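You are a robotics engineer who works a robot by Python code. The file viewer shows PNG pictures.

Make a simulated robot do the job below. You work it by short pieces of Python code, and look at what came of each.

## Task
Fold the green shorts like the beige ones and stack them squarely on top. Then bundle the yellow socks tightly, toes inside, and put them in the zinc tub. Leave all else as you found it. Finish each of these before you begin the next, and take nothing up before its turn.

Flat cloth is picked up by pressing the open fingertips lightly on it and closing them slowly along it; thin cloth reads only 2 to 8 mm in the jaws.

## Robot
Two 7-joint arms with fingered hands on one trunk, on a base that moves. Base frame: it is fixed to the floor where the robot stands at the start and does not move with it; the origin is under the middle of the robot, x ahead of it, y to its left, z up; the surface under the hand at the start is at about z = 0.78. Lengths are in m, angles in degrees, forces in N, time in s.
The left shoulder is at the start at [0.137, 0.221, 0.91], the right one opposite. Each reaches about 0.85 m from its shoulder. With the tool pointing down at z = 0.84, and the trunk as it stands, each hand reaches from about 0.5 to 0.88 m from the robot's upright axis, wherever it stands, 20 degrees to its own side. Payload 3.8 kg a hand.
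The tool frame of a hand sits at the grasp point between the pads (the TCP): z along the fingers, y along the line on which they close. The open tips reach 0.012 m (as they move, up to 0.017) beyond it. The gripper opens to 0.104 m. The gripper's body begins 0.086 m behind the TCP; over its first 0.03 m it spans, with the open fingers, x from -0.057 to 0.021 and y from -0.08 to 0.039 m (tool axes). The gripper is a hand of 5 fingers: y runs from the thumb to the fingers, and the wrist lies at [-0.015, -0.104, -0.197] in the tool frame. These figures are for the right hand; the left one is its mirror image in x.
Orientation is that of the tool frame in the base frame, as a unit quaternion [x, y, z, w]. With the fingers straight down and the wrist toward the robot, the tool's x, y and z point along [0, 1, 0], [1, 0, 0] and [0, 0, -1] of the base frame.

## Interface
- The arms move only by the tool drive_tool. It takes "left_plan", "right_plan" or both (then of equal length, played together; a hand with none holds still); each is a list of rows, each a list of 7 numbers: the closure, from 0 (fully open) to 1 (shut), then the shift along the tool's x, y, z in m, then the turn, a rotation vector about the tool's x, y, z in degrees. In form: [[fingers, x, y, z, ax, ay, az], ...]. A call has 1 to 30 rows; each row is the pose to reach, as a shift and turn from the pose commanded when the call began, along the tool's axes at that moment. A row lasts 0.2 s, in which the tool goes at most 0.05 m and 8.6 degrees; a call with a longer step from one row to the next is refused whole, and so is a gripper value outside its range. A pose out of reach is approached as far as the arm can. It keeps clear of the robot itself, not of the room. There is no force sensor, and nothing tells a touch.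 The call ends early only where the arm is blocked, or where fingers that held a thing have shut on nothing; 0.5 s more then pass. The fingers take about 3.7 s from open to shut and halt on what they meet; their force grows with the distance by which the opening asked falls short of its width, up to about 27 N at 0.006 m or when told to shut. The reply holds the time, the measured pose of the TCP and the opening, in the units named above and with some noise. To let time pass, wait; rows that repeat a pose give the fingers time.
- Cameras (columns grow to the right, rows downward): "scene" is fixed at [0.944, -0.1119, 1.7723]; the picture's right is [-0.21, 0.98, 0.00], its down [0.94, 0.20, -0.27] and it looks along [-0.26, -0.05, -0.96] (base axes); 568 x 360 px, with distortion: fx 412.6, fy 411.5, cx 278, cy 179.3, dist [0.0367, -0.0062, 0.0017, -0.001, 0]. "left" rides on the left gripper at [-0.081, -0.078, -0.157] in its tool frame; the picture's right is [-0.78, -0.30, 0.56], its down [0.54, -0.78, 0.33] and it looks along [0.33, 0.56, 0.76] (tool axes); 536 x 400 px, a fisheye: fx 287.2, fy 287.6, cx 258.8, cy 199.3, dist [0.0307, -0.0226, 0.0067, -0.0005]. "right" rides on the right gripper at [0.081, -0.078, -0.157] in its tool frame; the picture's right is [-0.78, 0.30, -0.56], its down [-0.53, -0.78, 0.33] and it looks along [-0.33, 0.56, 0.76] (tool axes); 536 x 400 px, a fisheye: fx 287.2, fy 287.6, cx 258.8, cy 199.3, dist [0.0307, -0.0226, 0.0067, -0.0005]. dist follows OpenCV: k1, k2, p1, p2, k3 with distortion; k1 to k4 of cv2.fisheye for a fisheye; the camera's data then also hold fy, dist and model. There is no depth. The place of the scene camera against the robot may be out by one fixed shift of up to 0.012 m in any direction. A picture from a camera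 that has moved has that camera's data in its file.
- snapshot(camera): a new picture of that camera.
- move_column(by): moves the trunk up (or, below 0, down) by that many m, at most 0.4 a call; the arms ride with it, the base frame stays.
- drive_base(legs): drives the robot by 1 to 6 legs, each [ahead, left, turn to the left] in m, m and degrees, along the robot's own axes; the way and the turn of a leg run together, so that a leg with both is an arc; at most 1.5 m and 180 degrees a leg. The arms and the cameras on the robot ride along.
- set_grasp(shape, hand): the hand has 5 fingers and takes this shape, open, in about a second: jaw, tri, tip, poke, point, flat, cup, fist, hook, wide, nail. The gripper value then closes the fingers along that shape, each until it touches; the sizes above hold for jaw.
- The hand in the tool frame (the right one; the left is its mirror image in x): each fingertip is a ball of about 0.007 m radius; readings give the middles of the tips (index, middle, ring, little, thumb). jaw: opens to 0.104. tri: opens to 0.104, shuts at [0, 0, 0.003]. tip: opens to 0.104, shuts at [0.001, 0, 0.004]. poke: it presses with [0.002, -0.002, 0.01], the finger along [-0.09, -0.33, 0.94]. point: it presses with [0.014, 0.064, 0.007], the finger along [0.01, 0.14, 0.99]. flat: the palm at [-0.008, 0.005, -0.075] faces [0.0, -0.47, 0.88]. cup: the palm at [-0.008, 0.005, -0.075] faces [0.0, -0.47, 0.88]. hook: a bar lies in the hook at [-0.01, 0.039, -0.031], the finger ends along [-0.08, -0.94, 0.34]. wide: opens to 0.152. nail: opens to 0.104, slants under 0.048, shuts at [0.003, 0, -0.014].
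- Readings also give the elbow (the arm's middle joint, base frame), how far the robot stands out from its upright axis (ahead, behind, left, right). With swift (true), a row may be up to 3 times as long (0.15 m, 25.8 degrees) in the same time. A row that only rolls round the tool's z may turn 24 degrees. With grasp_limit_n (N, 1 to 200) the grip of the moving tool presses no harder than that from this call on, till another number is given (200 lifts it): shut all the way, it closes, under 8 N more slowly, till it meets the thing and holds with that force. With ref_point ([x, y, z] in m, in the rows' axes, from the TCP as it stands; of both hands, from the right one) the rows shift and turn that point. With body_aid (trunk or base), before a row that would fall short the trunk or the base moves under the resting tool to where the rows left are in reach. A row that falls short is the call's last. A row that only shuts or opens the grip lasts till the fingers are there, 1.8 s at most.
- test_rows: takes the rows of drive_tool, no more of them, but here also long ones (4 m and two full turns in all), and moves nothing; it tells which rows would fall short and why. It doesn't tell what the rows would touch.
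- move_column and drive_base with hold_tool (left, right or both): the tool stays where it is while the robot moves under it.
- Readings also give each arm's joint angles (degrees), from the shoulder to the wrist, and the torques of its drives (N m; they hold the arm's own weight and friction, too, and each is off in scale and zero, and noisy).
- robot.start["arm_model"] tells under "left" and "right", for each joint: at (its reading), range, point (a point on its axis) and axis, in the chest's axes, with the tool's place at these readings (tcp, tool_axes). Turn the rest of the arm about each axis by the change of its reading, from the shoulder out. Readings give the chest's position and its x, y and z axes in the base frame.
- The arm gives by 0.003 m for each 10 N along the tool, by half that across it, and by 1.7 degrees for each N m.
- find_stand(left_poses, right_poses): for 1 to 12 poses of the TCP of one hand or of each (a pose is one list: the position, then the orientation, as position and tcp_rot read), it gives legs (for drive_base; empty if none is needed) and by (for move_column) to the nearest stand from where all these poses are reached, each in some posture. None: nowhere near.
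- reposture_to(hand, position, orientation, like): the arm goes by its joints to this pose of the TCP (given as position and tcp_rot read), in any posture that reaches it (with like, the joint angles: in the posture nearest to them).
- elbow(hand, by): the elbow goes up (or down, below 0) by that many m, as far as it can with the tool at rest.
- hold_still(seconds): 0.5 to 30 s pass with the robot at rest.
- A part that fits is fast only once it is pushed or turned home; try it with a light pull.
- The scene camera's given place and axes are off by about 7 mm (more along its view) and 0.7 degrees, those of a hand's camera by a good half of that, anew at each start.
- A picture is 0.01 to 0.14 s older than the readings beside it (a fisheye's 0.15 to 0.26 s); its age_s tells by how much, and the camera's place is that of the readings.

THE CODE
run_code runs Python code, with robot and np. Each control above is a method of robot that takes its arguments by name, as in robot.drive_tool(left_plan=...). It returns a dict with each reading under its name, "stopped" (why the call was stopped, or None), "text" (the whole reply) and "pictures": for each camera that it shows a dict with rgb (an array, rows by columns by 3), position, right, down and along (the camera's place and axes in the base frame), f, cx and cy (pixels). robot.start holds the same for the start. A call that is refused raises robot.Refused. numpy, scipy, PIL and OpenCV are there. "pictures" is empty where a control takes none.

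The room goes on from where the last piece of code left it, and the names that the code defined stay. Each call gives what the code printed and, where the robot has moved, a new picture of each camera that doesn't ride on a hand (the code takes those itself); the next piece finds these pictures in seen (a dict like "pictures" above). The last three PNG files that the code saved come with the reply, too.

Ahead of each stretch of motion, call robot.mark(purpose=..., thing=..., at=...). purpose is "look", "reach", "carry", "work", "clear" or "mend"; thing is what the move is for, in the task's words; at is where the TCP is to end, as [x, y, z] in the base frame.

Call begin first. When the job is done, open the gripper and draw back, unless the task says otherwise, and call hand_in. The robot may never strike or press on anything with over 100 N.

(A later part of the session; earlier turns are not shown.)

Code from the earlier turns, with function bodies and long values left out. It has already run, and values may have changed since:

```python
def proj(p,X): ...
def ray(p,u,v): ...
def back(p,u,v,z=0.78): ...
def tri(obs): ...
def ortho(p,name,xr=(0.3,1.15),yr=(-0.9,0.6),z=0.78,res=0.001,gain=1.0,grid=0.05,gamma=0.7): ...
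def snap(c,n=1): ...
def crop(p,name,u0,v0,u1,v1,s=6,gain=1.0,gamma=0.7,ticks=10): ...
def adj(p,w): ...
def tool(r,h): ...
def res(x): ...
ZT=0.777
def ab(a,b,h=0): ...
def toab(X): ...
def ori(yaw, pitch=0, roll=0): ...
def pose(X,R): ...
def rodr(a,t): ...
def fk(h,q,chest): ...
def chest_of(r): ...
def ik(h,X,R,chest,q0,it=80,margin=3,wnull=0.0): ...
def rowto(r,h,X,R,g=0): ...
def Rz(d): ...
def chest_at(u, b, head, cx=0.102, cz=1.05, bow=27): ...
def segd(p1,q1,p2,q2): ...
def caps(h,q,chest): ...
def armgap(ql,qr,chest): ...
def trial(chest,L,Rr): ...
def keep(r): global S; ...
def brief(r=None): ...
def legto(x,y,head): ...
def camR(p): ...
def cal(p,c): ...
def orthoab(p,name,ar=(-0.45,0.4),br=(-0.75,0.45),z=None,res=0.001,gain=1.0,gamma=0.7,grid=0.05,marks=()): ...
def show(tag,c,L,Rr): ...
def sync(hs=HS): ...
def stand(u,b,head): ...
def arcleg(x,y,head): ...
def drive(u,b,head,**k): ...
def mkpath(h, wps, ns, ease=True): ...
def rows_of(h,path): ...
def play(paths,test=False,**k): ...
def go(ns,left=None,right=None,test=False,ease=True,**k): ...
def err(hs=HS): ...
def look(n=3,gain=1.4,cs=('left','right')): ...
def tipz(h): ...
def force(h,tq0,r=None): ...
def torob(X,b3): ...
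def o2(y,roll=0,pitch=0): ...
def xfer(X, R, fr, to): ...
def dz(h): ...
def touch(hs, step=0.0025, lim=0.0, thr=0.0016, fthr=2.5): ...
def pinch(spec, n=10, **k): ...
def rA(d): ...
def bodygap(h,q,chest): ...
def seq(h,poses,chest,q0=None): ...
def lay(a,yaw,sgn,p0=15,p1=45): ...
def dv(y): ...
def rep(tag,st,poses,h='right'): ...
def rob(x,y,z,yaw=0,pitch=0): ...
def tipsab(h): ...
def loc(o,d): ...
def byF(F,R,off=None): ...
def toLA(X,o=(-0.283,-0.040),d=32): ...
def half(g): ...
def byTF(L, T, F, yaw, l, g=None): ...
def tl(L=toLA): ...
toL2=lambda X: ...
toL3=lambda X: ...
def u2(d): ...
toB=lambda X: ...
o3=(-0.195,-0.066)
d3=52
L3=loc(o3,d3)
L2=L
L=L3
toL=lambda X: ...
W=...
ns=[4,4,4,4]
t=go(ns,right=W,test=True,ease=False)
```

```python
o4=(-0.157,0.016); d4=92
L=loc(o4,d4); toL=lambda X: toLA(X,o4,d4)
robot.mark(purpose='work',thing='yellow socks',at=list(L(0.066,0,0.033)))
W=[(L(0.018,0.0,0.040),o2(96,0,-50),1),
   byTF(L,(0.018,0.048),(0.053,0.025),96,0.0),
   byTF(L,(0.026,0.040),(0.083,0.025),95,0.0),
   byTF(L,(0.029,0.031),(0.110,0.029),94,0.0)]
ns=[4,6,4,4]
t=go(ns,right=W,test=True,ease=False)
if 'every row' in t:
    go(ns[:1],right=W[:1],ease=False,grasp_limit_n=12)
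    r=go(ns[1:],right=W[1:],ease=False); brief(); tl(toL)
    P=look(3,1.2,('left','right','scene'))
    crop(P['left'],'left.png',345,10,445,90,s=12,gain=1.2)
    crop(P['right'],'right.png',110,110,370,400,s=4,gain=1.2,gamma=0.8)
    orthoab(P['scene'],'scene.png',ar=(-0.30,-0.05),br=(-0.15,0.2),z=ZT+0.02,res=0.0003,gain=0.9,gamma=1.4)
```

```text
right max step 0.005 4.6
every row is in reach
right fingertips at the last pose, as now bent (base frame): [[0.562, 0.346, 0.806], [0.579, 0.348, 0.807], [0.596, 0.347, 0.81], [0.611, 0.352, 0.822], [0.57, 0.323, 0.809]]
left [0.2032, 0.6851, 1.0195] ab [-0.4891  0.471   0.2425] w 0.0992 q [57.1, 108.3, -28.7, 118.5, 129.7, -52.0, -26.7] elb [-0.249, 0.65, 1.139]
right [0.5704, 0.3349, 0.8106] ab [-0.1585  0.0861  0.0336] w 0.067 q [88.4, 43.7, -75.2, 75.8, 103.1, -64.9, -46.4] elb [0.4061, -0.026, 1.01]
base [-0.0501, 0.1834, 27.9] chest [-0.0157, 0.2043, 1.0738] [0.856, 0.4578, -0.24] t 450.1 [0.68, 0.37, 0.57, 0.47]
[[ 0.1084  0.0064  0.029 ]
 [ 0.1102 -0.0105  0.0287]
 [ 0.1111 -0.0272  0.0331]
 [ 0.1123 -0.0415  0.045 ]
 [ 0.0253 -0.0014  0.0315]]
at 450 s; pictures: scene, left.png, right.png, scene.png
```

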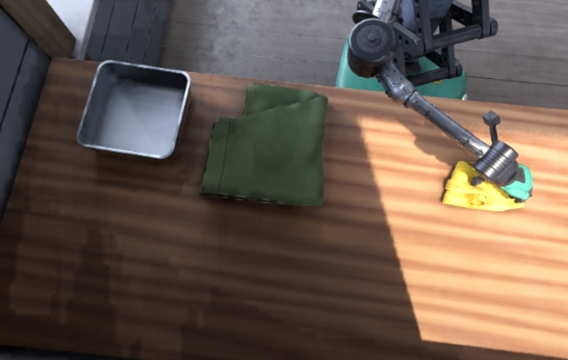

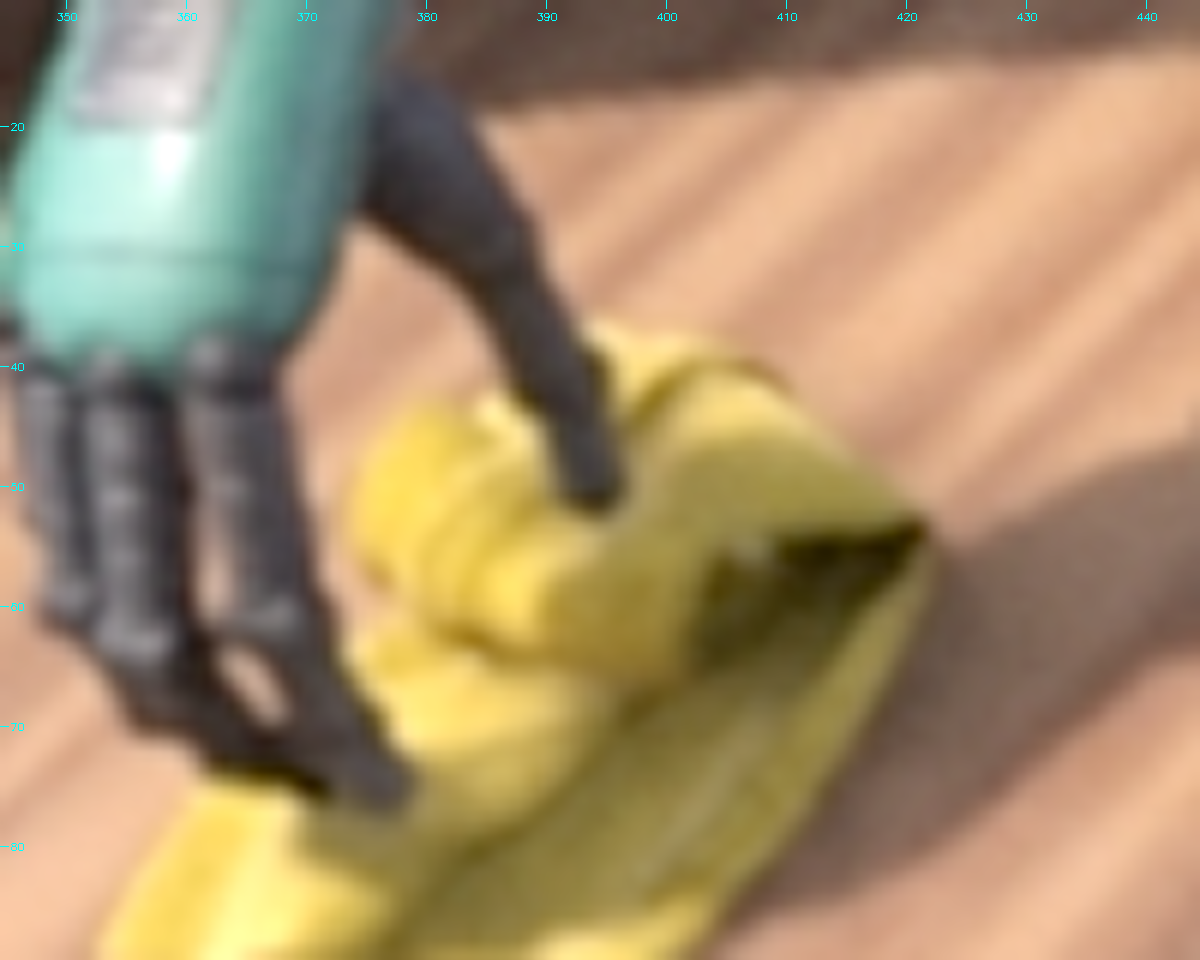

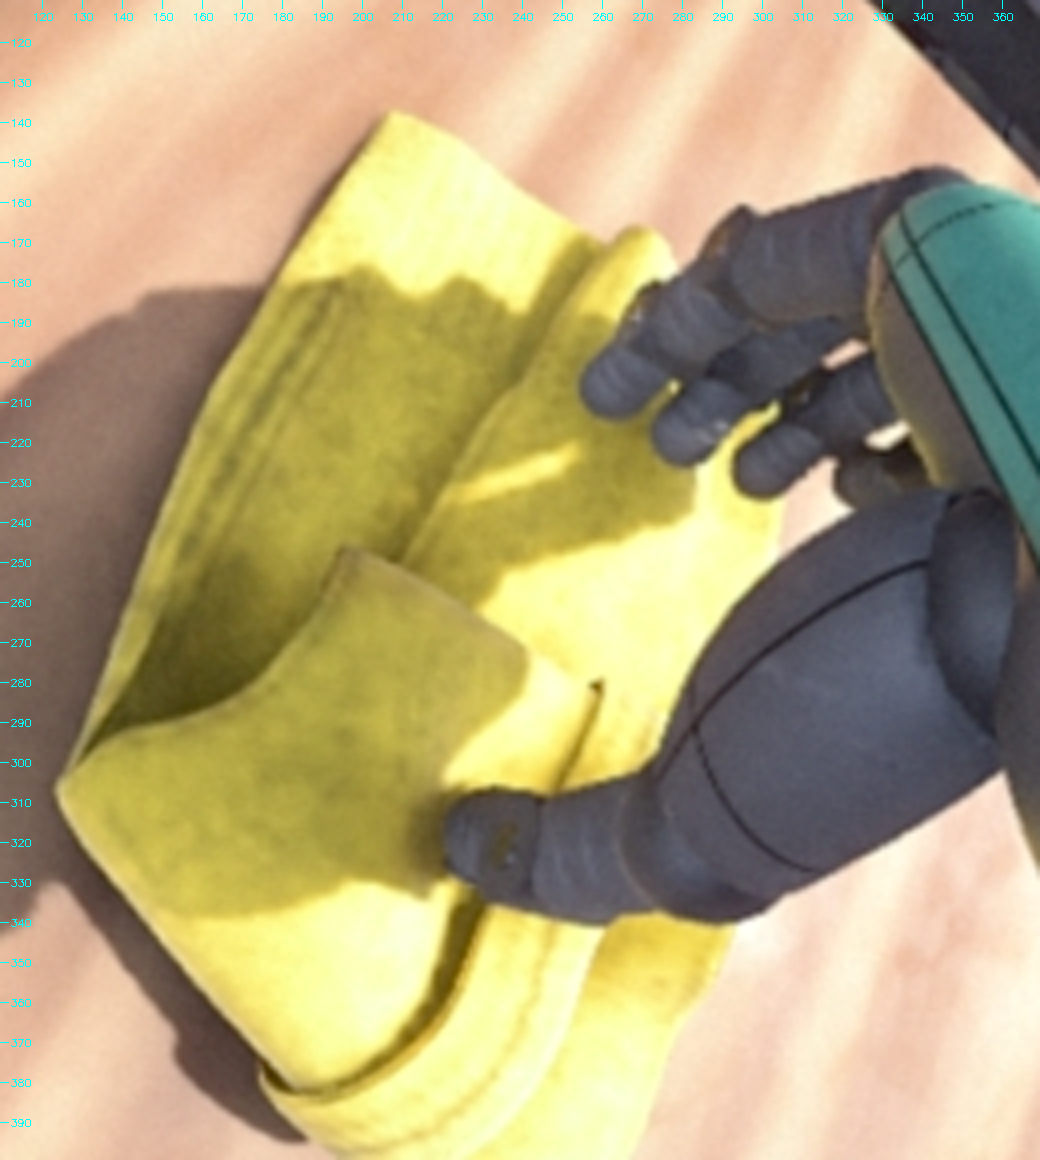

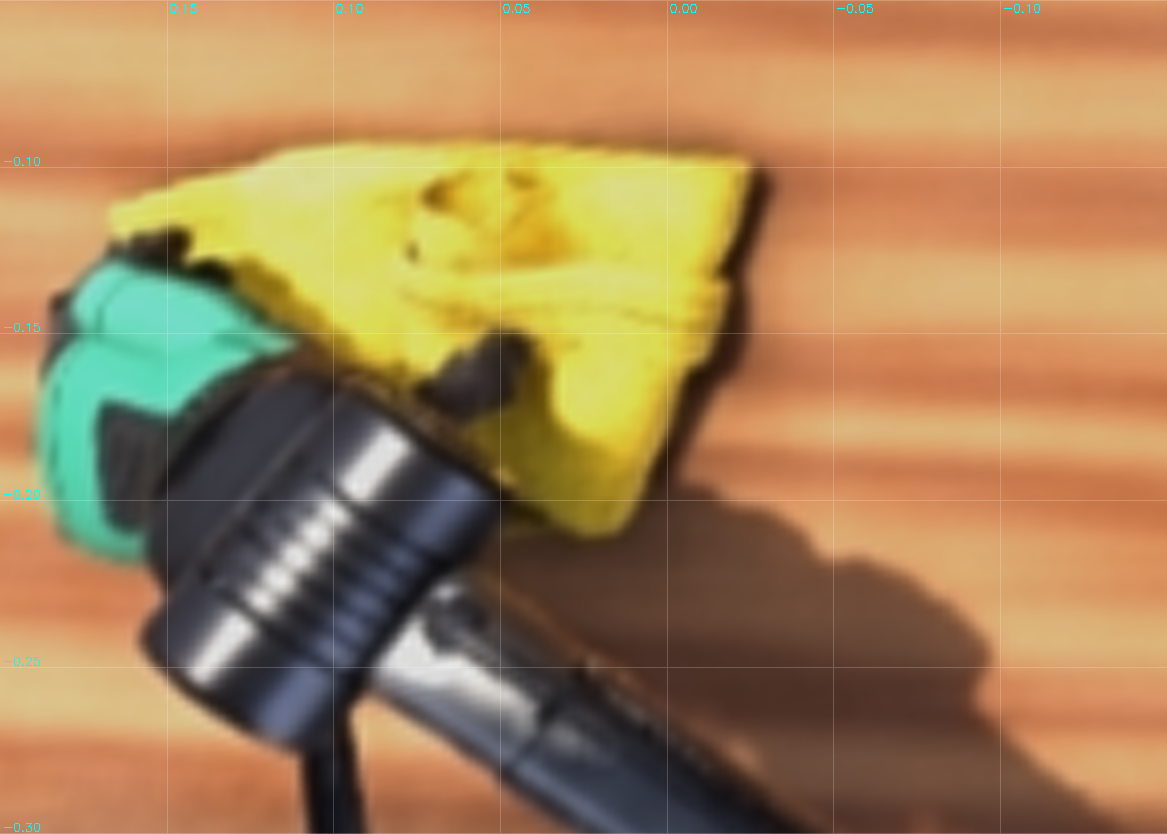

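```python
for nm,uv,h in [('rearL',(124,308),0.015),('rearM',(178,382),0.02),('frontL',(197,248),0.03),('frontM',(259,281),0.03),('cuffA',(207,137),0.004),('cuffB',(268,167),0.015)]:
    X=back(P['right'],*uv,ZT+h); print(nm,toab(X).round(3))
o5=(-0.160,-0.008); d5=82
L5=loc(o5,d5)
W=[byTF(L5,(-0.02,0.0055),(0.055,0.032),82,0.0),byTF(L5,(0.03,0.016),(0.048,0.027),82,0.0,g=1),(ab(-0.155,0.07,0.06),o2(86,0,-20),1),(ab(-0.157,0.10,0.046),o2(88,0,-52),1),(ab(-0.157,0.118,0.042),o2(88,0,-50),1)]
t=go([3,3,3,3,3],right=W,test=True,ease=False)
```

```text
rearL [-0.212  0.014  0.015]
rearM [-0.163 -0.011  0.02 ]
frontL [-0.195  0.067  0.03 ]
frontM [-0.146  0.072  0.03 ]
cuffA [-0.229  0.161  0.004]
cuffB [-0.172  0.168  0.015]
right max step 0.0393 17.2
every row is in reach
right fingertips at the last pose, as now bent (base frame): [[0.562, 0.389, 0.786], [0.579, 0.39, 0.785], [0.596, 0.395, 0.788], [0.609, 0.407, 0.793], [0.571, 0.337, 0.85]]
at 450 s; pictures: scene
```

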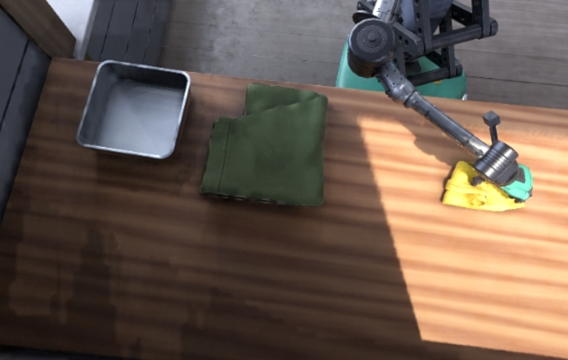

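```python
L4=L
o5=(-0.157,-0.010); d5=80
L=loc(o5,d5); toL=lambda X: toLA(X,o5,d5)
robot.mark(purpose='reach',thing='yellow socks',at=list(L(0.016,0,0.04)))
W=[byTF(L4,(0.022,0.058),(0.102,0.064),92,0.0),
   byTF(L,(-0.012,0.052),(0.066,0.072),83,0.002),
   byTF(L,(-0.024,0.020),(0.050,0.056),80,0.002)]
ns=[3,4,3]
t=go(ns,right=W,test=True)
if 'every row' in t:
    r=go(ns,right=W); brief(); tl(toL)
    P=look(3,1.2,('left','right','scene'))
    crop(P['left'],'left.png',345,10,445,90,s=12,gain=1.2)
    crop(P['right'],'right.png',110,110,370,370,s=4,gain=1.2,gamma=0.8)
    orthoab(P['scene'],'scene.png',ar=(-0.30,-0.05),br=(-0.15,0.2),z=ZT+0.02,res=0.0003,gain=0.9,gamma=1.4)
```

```text
right max step 0.0234 4.2
every row is in reach
right fingertips at the last pose, as now bent (base frame): [[0.577, 0.288, 0.832], [0.594, 0.288, 0.832], [0.611, 0.285, 0.836], [0.625, 0.281, 0.848], [0.578, 0.213, 0.797]]
left [0.2033, 0.685, 1.0195] ab [-0.489   0.4709  0.2425] w 0.0992 q [57.2, 108.4, -28.6, 118.5, 129.8, -52.1, -26.7] elb [-0.249, 0.65, 1.139]
right [0.581, 0.2507, 0.8181] ab [-0.1564  0.0012  0.0411] w 0.0679 q [65.2, 69.1, -60.5, 91.8, 132.6, -41.0, -67.3] elb [0.3442, -0.153, 0.9951]
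base [-0.0501, 0.1834, 27.9] chest [-0.0155, 0.2044, 1.0731] [0.8558, 0.4577, -0.241] t 453.0 [0.65, 0.37, 0.57, 0.55]
[[ 0.0488  0.0069  0.0555]
 [ 0.0499 -0.0093  0.0557]
 [ 0.0477 -0.027   0.0593]
 [ 0.0442 -0.0405  0.0712]
 [-0.0242  0.0011  0.0204]]
at 453 s; pictures: scene, left.png, right.png, scene.png
```

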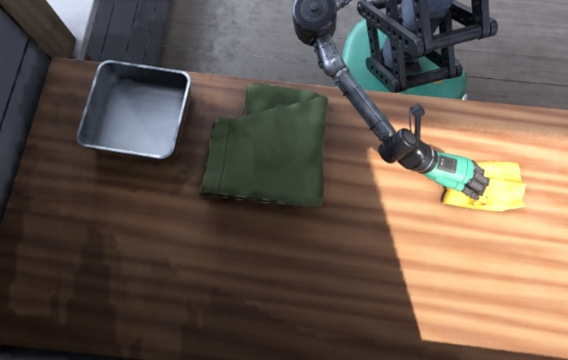

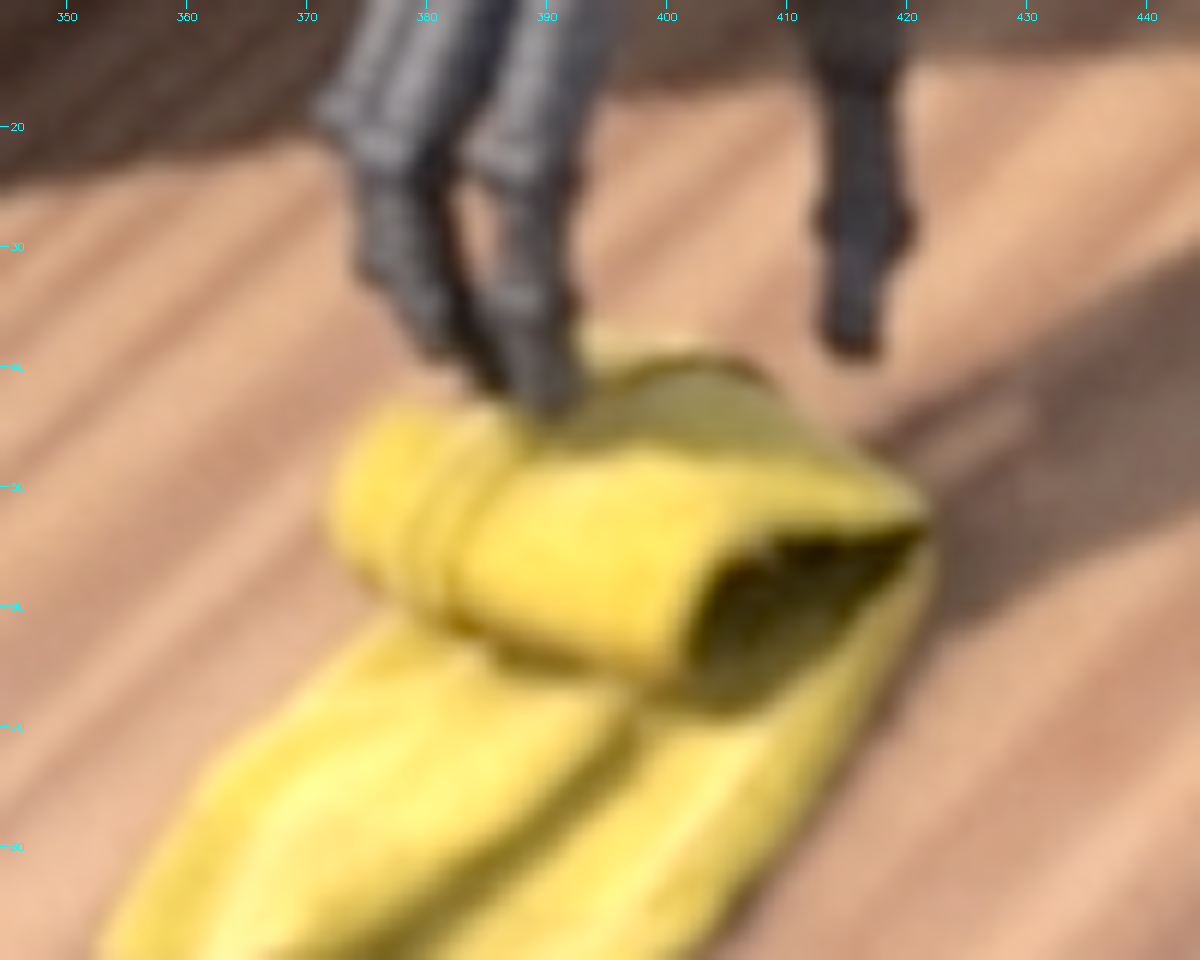

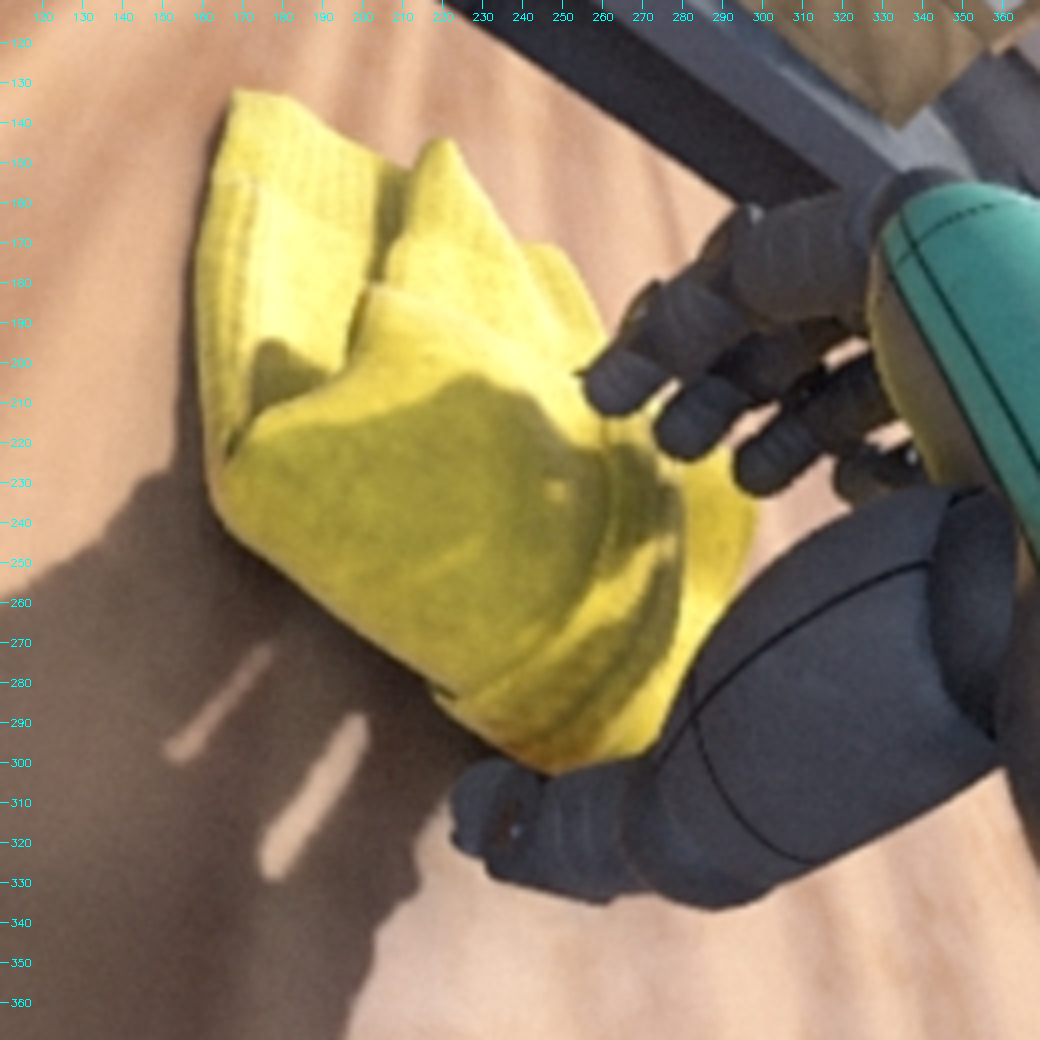

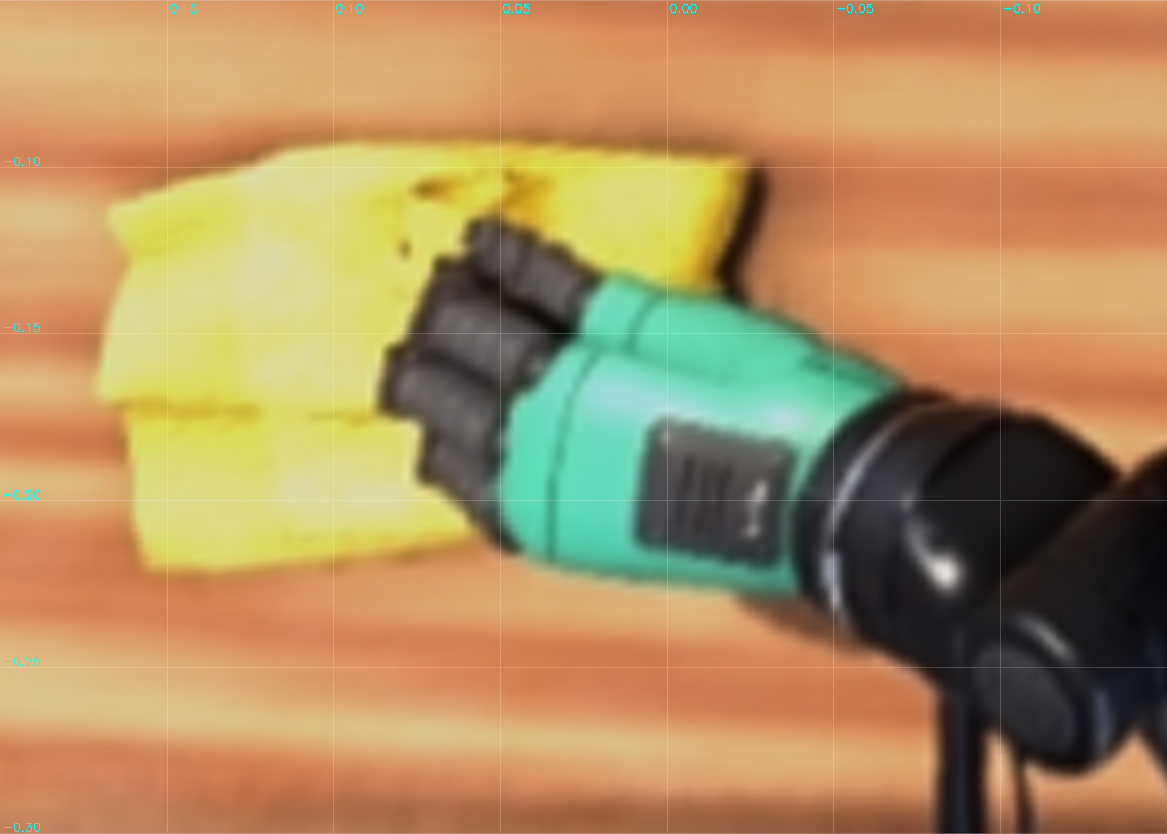

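```python
robot.mark(purpose='work',thing='yellow socks',at=list(L(0.043,0.002,0.026)))
W=[byTF(L,(-0.021,0.0055),(0.056,0.036),80,0.002),
   byTF(L,(0.008,0.0055),(0.056,0.030),82,0.003),
   byTF(L,(0.028,0.011),(0.054,0.027),84,0.004),
   byTF(L,(0.036,0.017),(0.051,0.026),84,0.004,g=1)]
ns=[3,6,5,4]
t=go(ns,right=W,test=True,ease=False)
if 'every row' in t:
    r=go(ns,right=W,ease=False,grasp_limit_n=12); brief(); tl(toL)
    P=look(3,1.2,('left','right','scene'))
    crop(P['left'],'left.png',345,10,445,90,s=12,gain=1.2)
    crop(P['right'],'right.png',110,110,370,370,s=4,gain=1.2,gamma=0.8)
    orthoab(P['scene'],'scene.png',ar=(-0.30,-0.05),br=(-0.15,0.2),z=ZT+0.02,res=0.0003,gain=0.9,gamma=1.4)
```

```text
right max step 0.0076 1.4
every row is in reach
right fingertips at the last pose, as now bent (base frame): [[0.575, 0.318, 0.819], [0.592, 0.318, 0.819], [0.609, 0.316, 0.823], [0.623, 0.312, 0.834], [0.581, 0.248, 0.778]]
left [0.2031, 0.685, 1.0195] ab [-0.4892  0.4709  0.2425] w 0.0992 q [57.1, 108.4, -28.6, 118.5, 129.7, -52.1, -26.7] elb [-0.249, 0.65, 1.139]
right [0.5816, 0.2807, 0.8015] ab [-0.1528  0.031   0.0245] w 0.0161 q [63.0, 62.1, -59.3, 85.0, 138.5, -43.1, -77.5] elb [0.354, -0.1281, 0.9709]
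base [-0.0501, 0.1834, 27.9] chest [-0.0157, 0.2043, 1.0734] [0.8559, 0.4577, -0.2405] t 457.1 [0.66, 0.37, 0.57, 0.54]
[[ 0.0566  0.0099  0.0291]
 [ 0.0586 -0.0069  0.0294]
 [ 0.0535 -0.0238  0.0296]
 [ 0.0494 -0.0387  0.0421]
 [ 0.0347  0.0036  0.019 ]]
at 457 s; pictures: scene, left.png, right.png, scene.png
```

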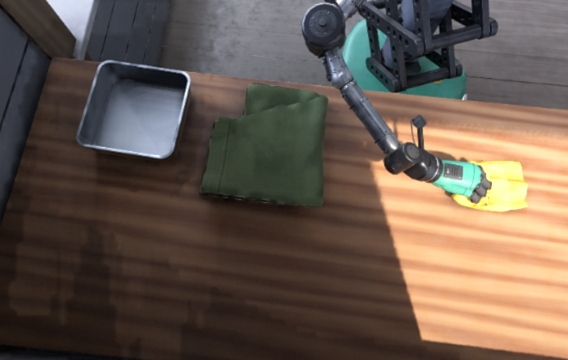

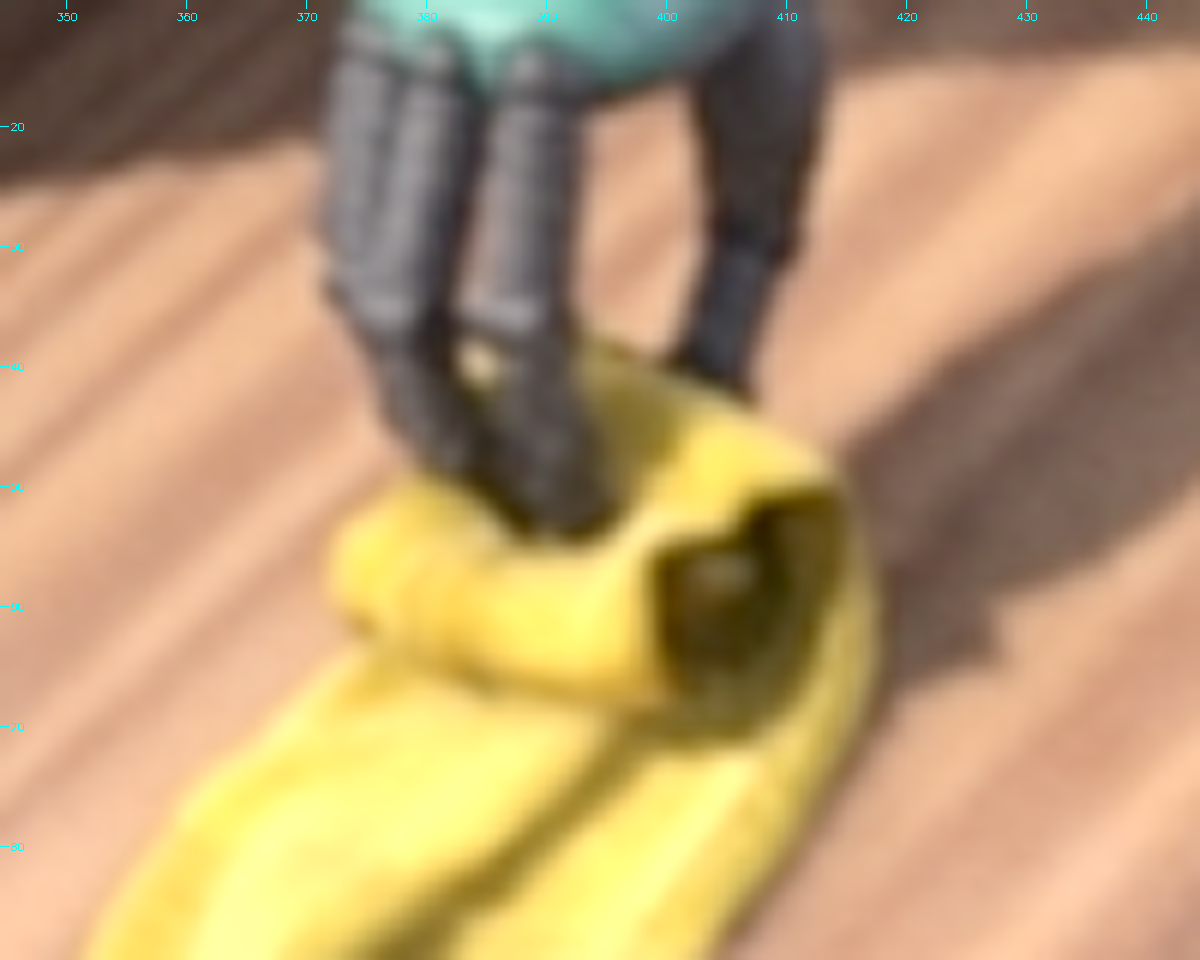

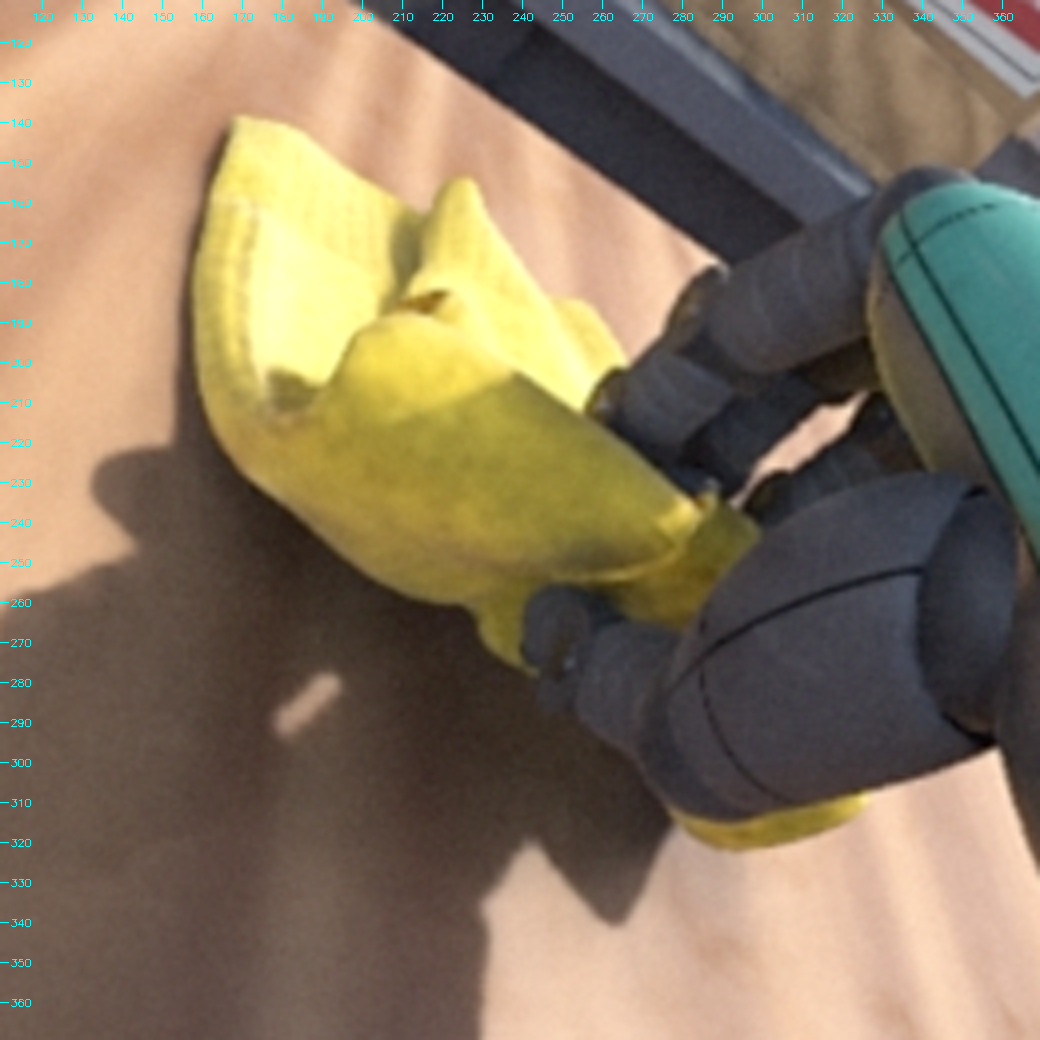

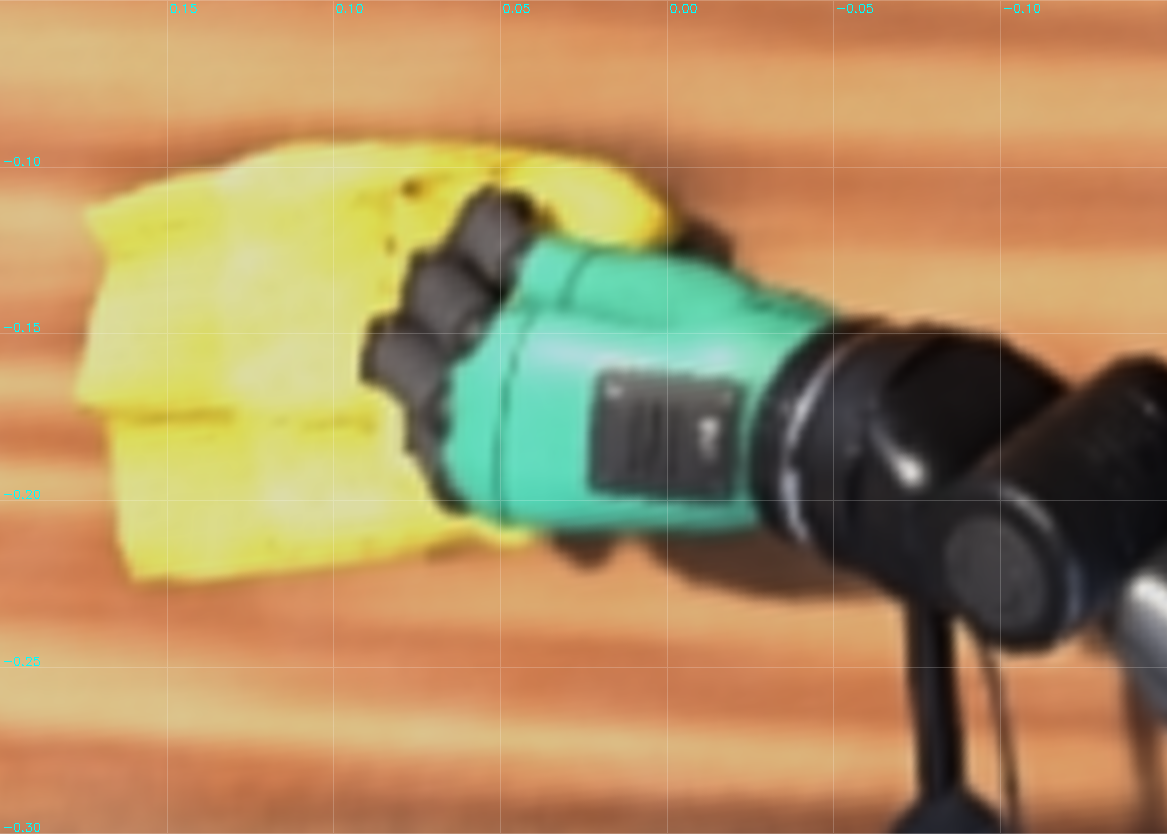

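```python
robot.mark(purpose='work',thing='yellow socks',at=list(ab(-0.156,0.092,0.047)))
W=[(ab(-0.153,0.034,0.040),o2(85,0,10),1),(ab(-0.154,0.048,0.053),o2(87,0,-13),1),(ab(-0.155,0.069,0.056),o2(90,0,-36),1),(ab(-0.156,0.092,0.047),o2(93,0,-54),1)]
ns=[4,4,4,4]
t=go(ns,right=W,test=True,ease=False)
if 'every row' in t:
    r=go(ns,right=W,ease=False,grasp_limit_n=12); brief(); print(np.round(tipsab('right'),4))
    P=look(3,1.2,('left','right','scene'))
    crop(P['left'],'left.png',325,20,425,110,s=11,gain=1.2)
    crop(P['right'],'right.png',110,110,370,370,s=4,gain=1.2,gamma=0.8)
    orthoab(P['scene'],'scene.png',ar=(-0.30,-0.05),br=(-0.10,0.25),z=ZT+0.02,res=0.0003,gain=0.9,gamma=1.4)
```

```text
right max step 0.0069 5.8
every row is in reach
right fingertips at the last pose, as now bent (base frame): [[0.566, 0.346, 0.808], [0.583, 0.35, 0.808], [0.599, 0.352, 0.813], [0.612, 0.365, 0.819], [0.573, 0.335, 0.83]]
left [0.2032, 0.6853, 1.0193] ab [-0.4891  0.4712  0.2423] w 0.0992 q [57.1, 108.3, -28.6, 118.5, 129.7, -52.1, -26.7] elb [-0.249, 0.65, 1.139]
right [0.5729, 0.341, 0.8227] ab [-0.1554  0.0919  0.0457] w 0.0136 q [101.7, 2.3, -96.0, 31.7, 82.9, -97.9, -41.3] elb [0.3719, 0.181, 1.0502]
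base [-0.0501, 0.1835, 27.9] chest [-0.0158, 0.2046, 1.0738] [0.8561, 0.4577, -0.2401] t 460.9 [0.72, 0.37, 0.57, 0.34]
[[-0.1622  0.0963  0.0333]
 [-0.1448  0.098   0.0326]
 [-0.1274  0.0991  0.0371]
 [-0.1137  0.1094  0.0435]
 [-0.1557  0.0844  0.0526]]
at 466 s; pictures: scene, left.png, right.png, scene.png
```

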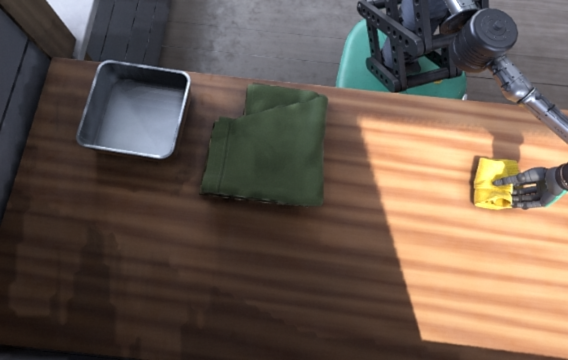

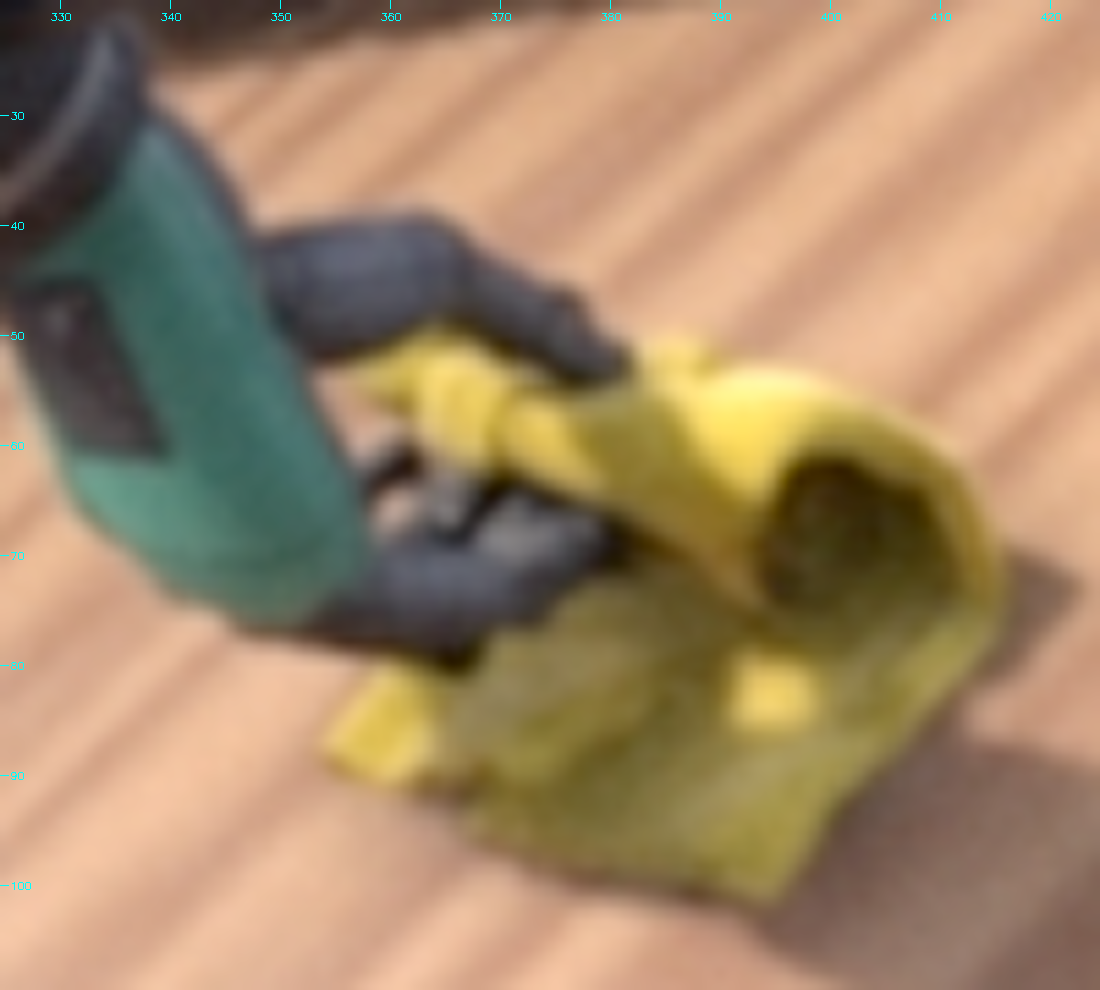

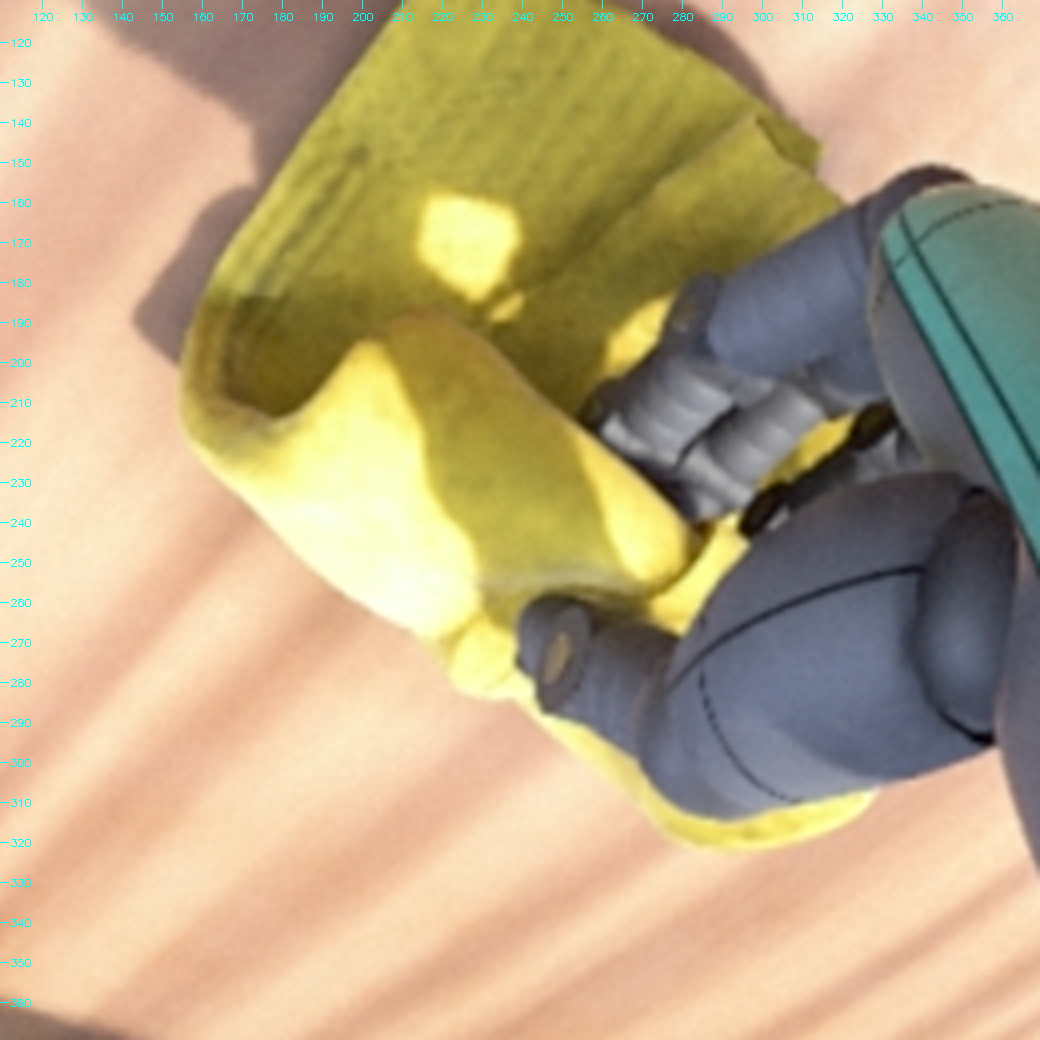

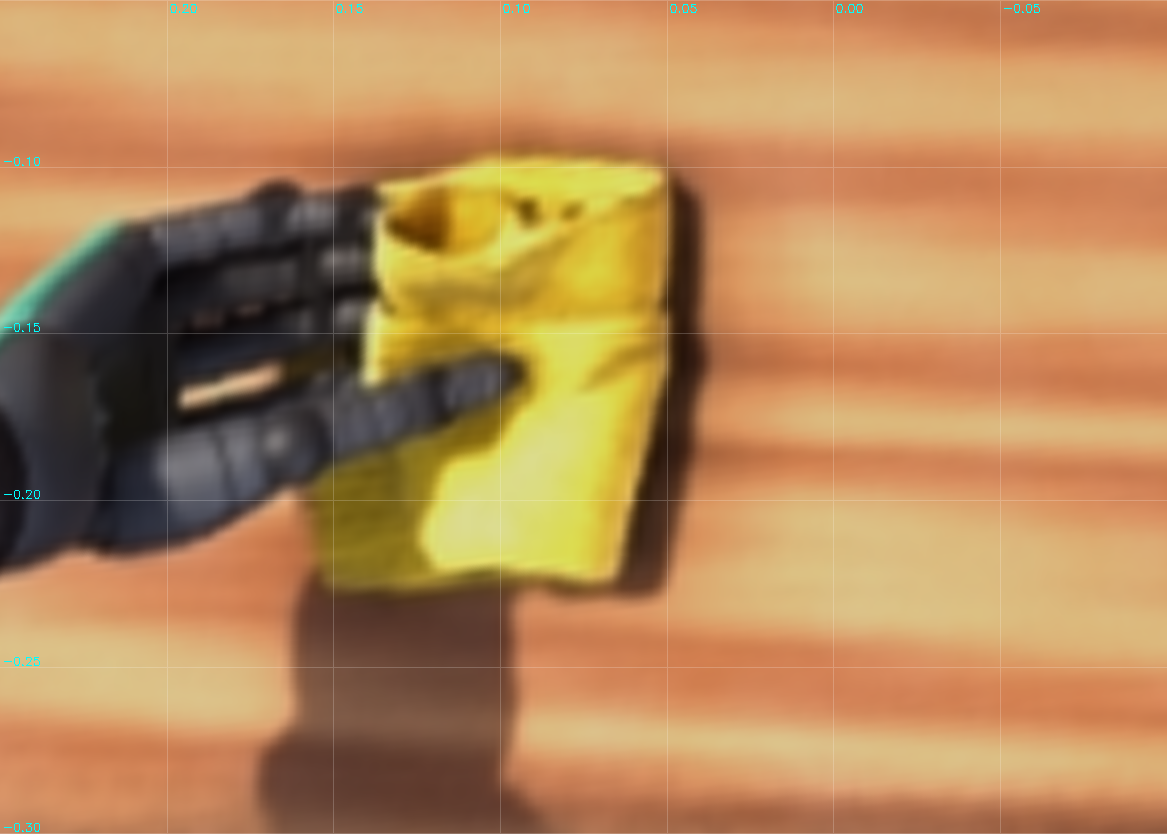

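```python
o6=(-0.156,0.092); d6=92
L=loc(o6,d6); toL=lambda X: toLA(X,o6,d6)
robot.mark(purpose='work',thing='yellow socks',at=list(L(0.06,0,0.036)))
W=[(L(0.009,0.0,0.042),o2(94,0,-53),1),
   byTF(L,(0.011,0.050),(0.046,0.025),94,0.0),
   byTF(L,(0.020,0.042),(0.078,0.025),93,0.0),
   byTF(L,(0.022,0.033),(0.105,0.031),92,0.0)]
ns=[2,6,4,4]
t=go(ns,right=W,test=True,ease=False)
if 'every row' in t:
    go(ns[:1],right=W[:1],ease=False,grasp_limit_n=12)
    r=go(ns[1:],right=W[1:],ease=False); brief(); tl(toL)
    P=look(3,1.2,('left','right','scene'))
    crop(P['left'],'left.png',325,30,425,120,s=11,gain=1.2)
    crop(P['right'],'right.png',100,150,370,400,s=4,gain=1.2,gamma=0.8)
    orthoab(P['scene'],'scene.png',ar=(-0.30,-0.05),br=(-0.10,0.25),z=ZT+0.02,res=0.0003,gain=0.9,gamma=1.4)
```

```text
right max step 0.0056 4.8
every row is in reach
right fingertips at the last pose, as now bent (base frame): [[0.557, 0.416, 0.809], [0.573, 0.42, 0.809], [0.591, 0.418, 0.812], [0.604, 0.421, 0.824], [0.565, 0.394, 0.811]]
left [0.2032, 0.6852, 1.0195] ab [-0.4891  0.4711  0.2425] w 0.0992 q [57.1, 108.3, -28.7, 118.5, 129.7, -52.1, -26.7] elb [-0.249, 0.65, 1.139]
right [0.5647, 0.4042, 0.8124] ab [-0.1573  0.1556  0.0354] w 0.0707 q [90.9, 32.3, -76.9, 67.2, 100.0, -63.2, -41.1] elb [0.4109, 0.0331, 1.0122]
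base [-0.0501, 0.1834, 27.9] chest [-0.0158, 0.2044, 1.0738] [0.856, 0.4578, -0.2401] t 470.7 [0.71, 0.37, 0.57, 0.42]
[[ 0.1039  0.0051  0.0308]
 [ 0.1044 -0.0122  0.0306]
 [ 0.1037 -0.0288  0.0348]
 [ 0.1068 -0.0428  0.0458]
 [ 0.0173 -0.001   0.034 ]]
at 471 s; pictures: scene, left.png, right.png, scene.png
```

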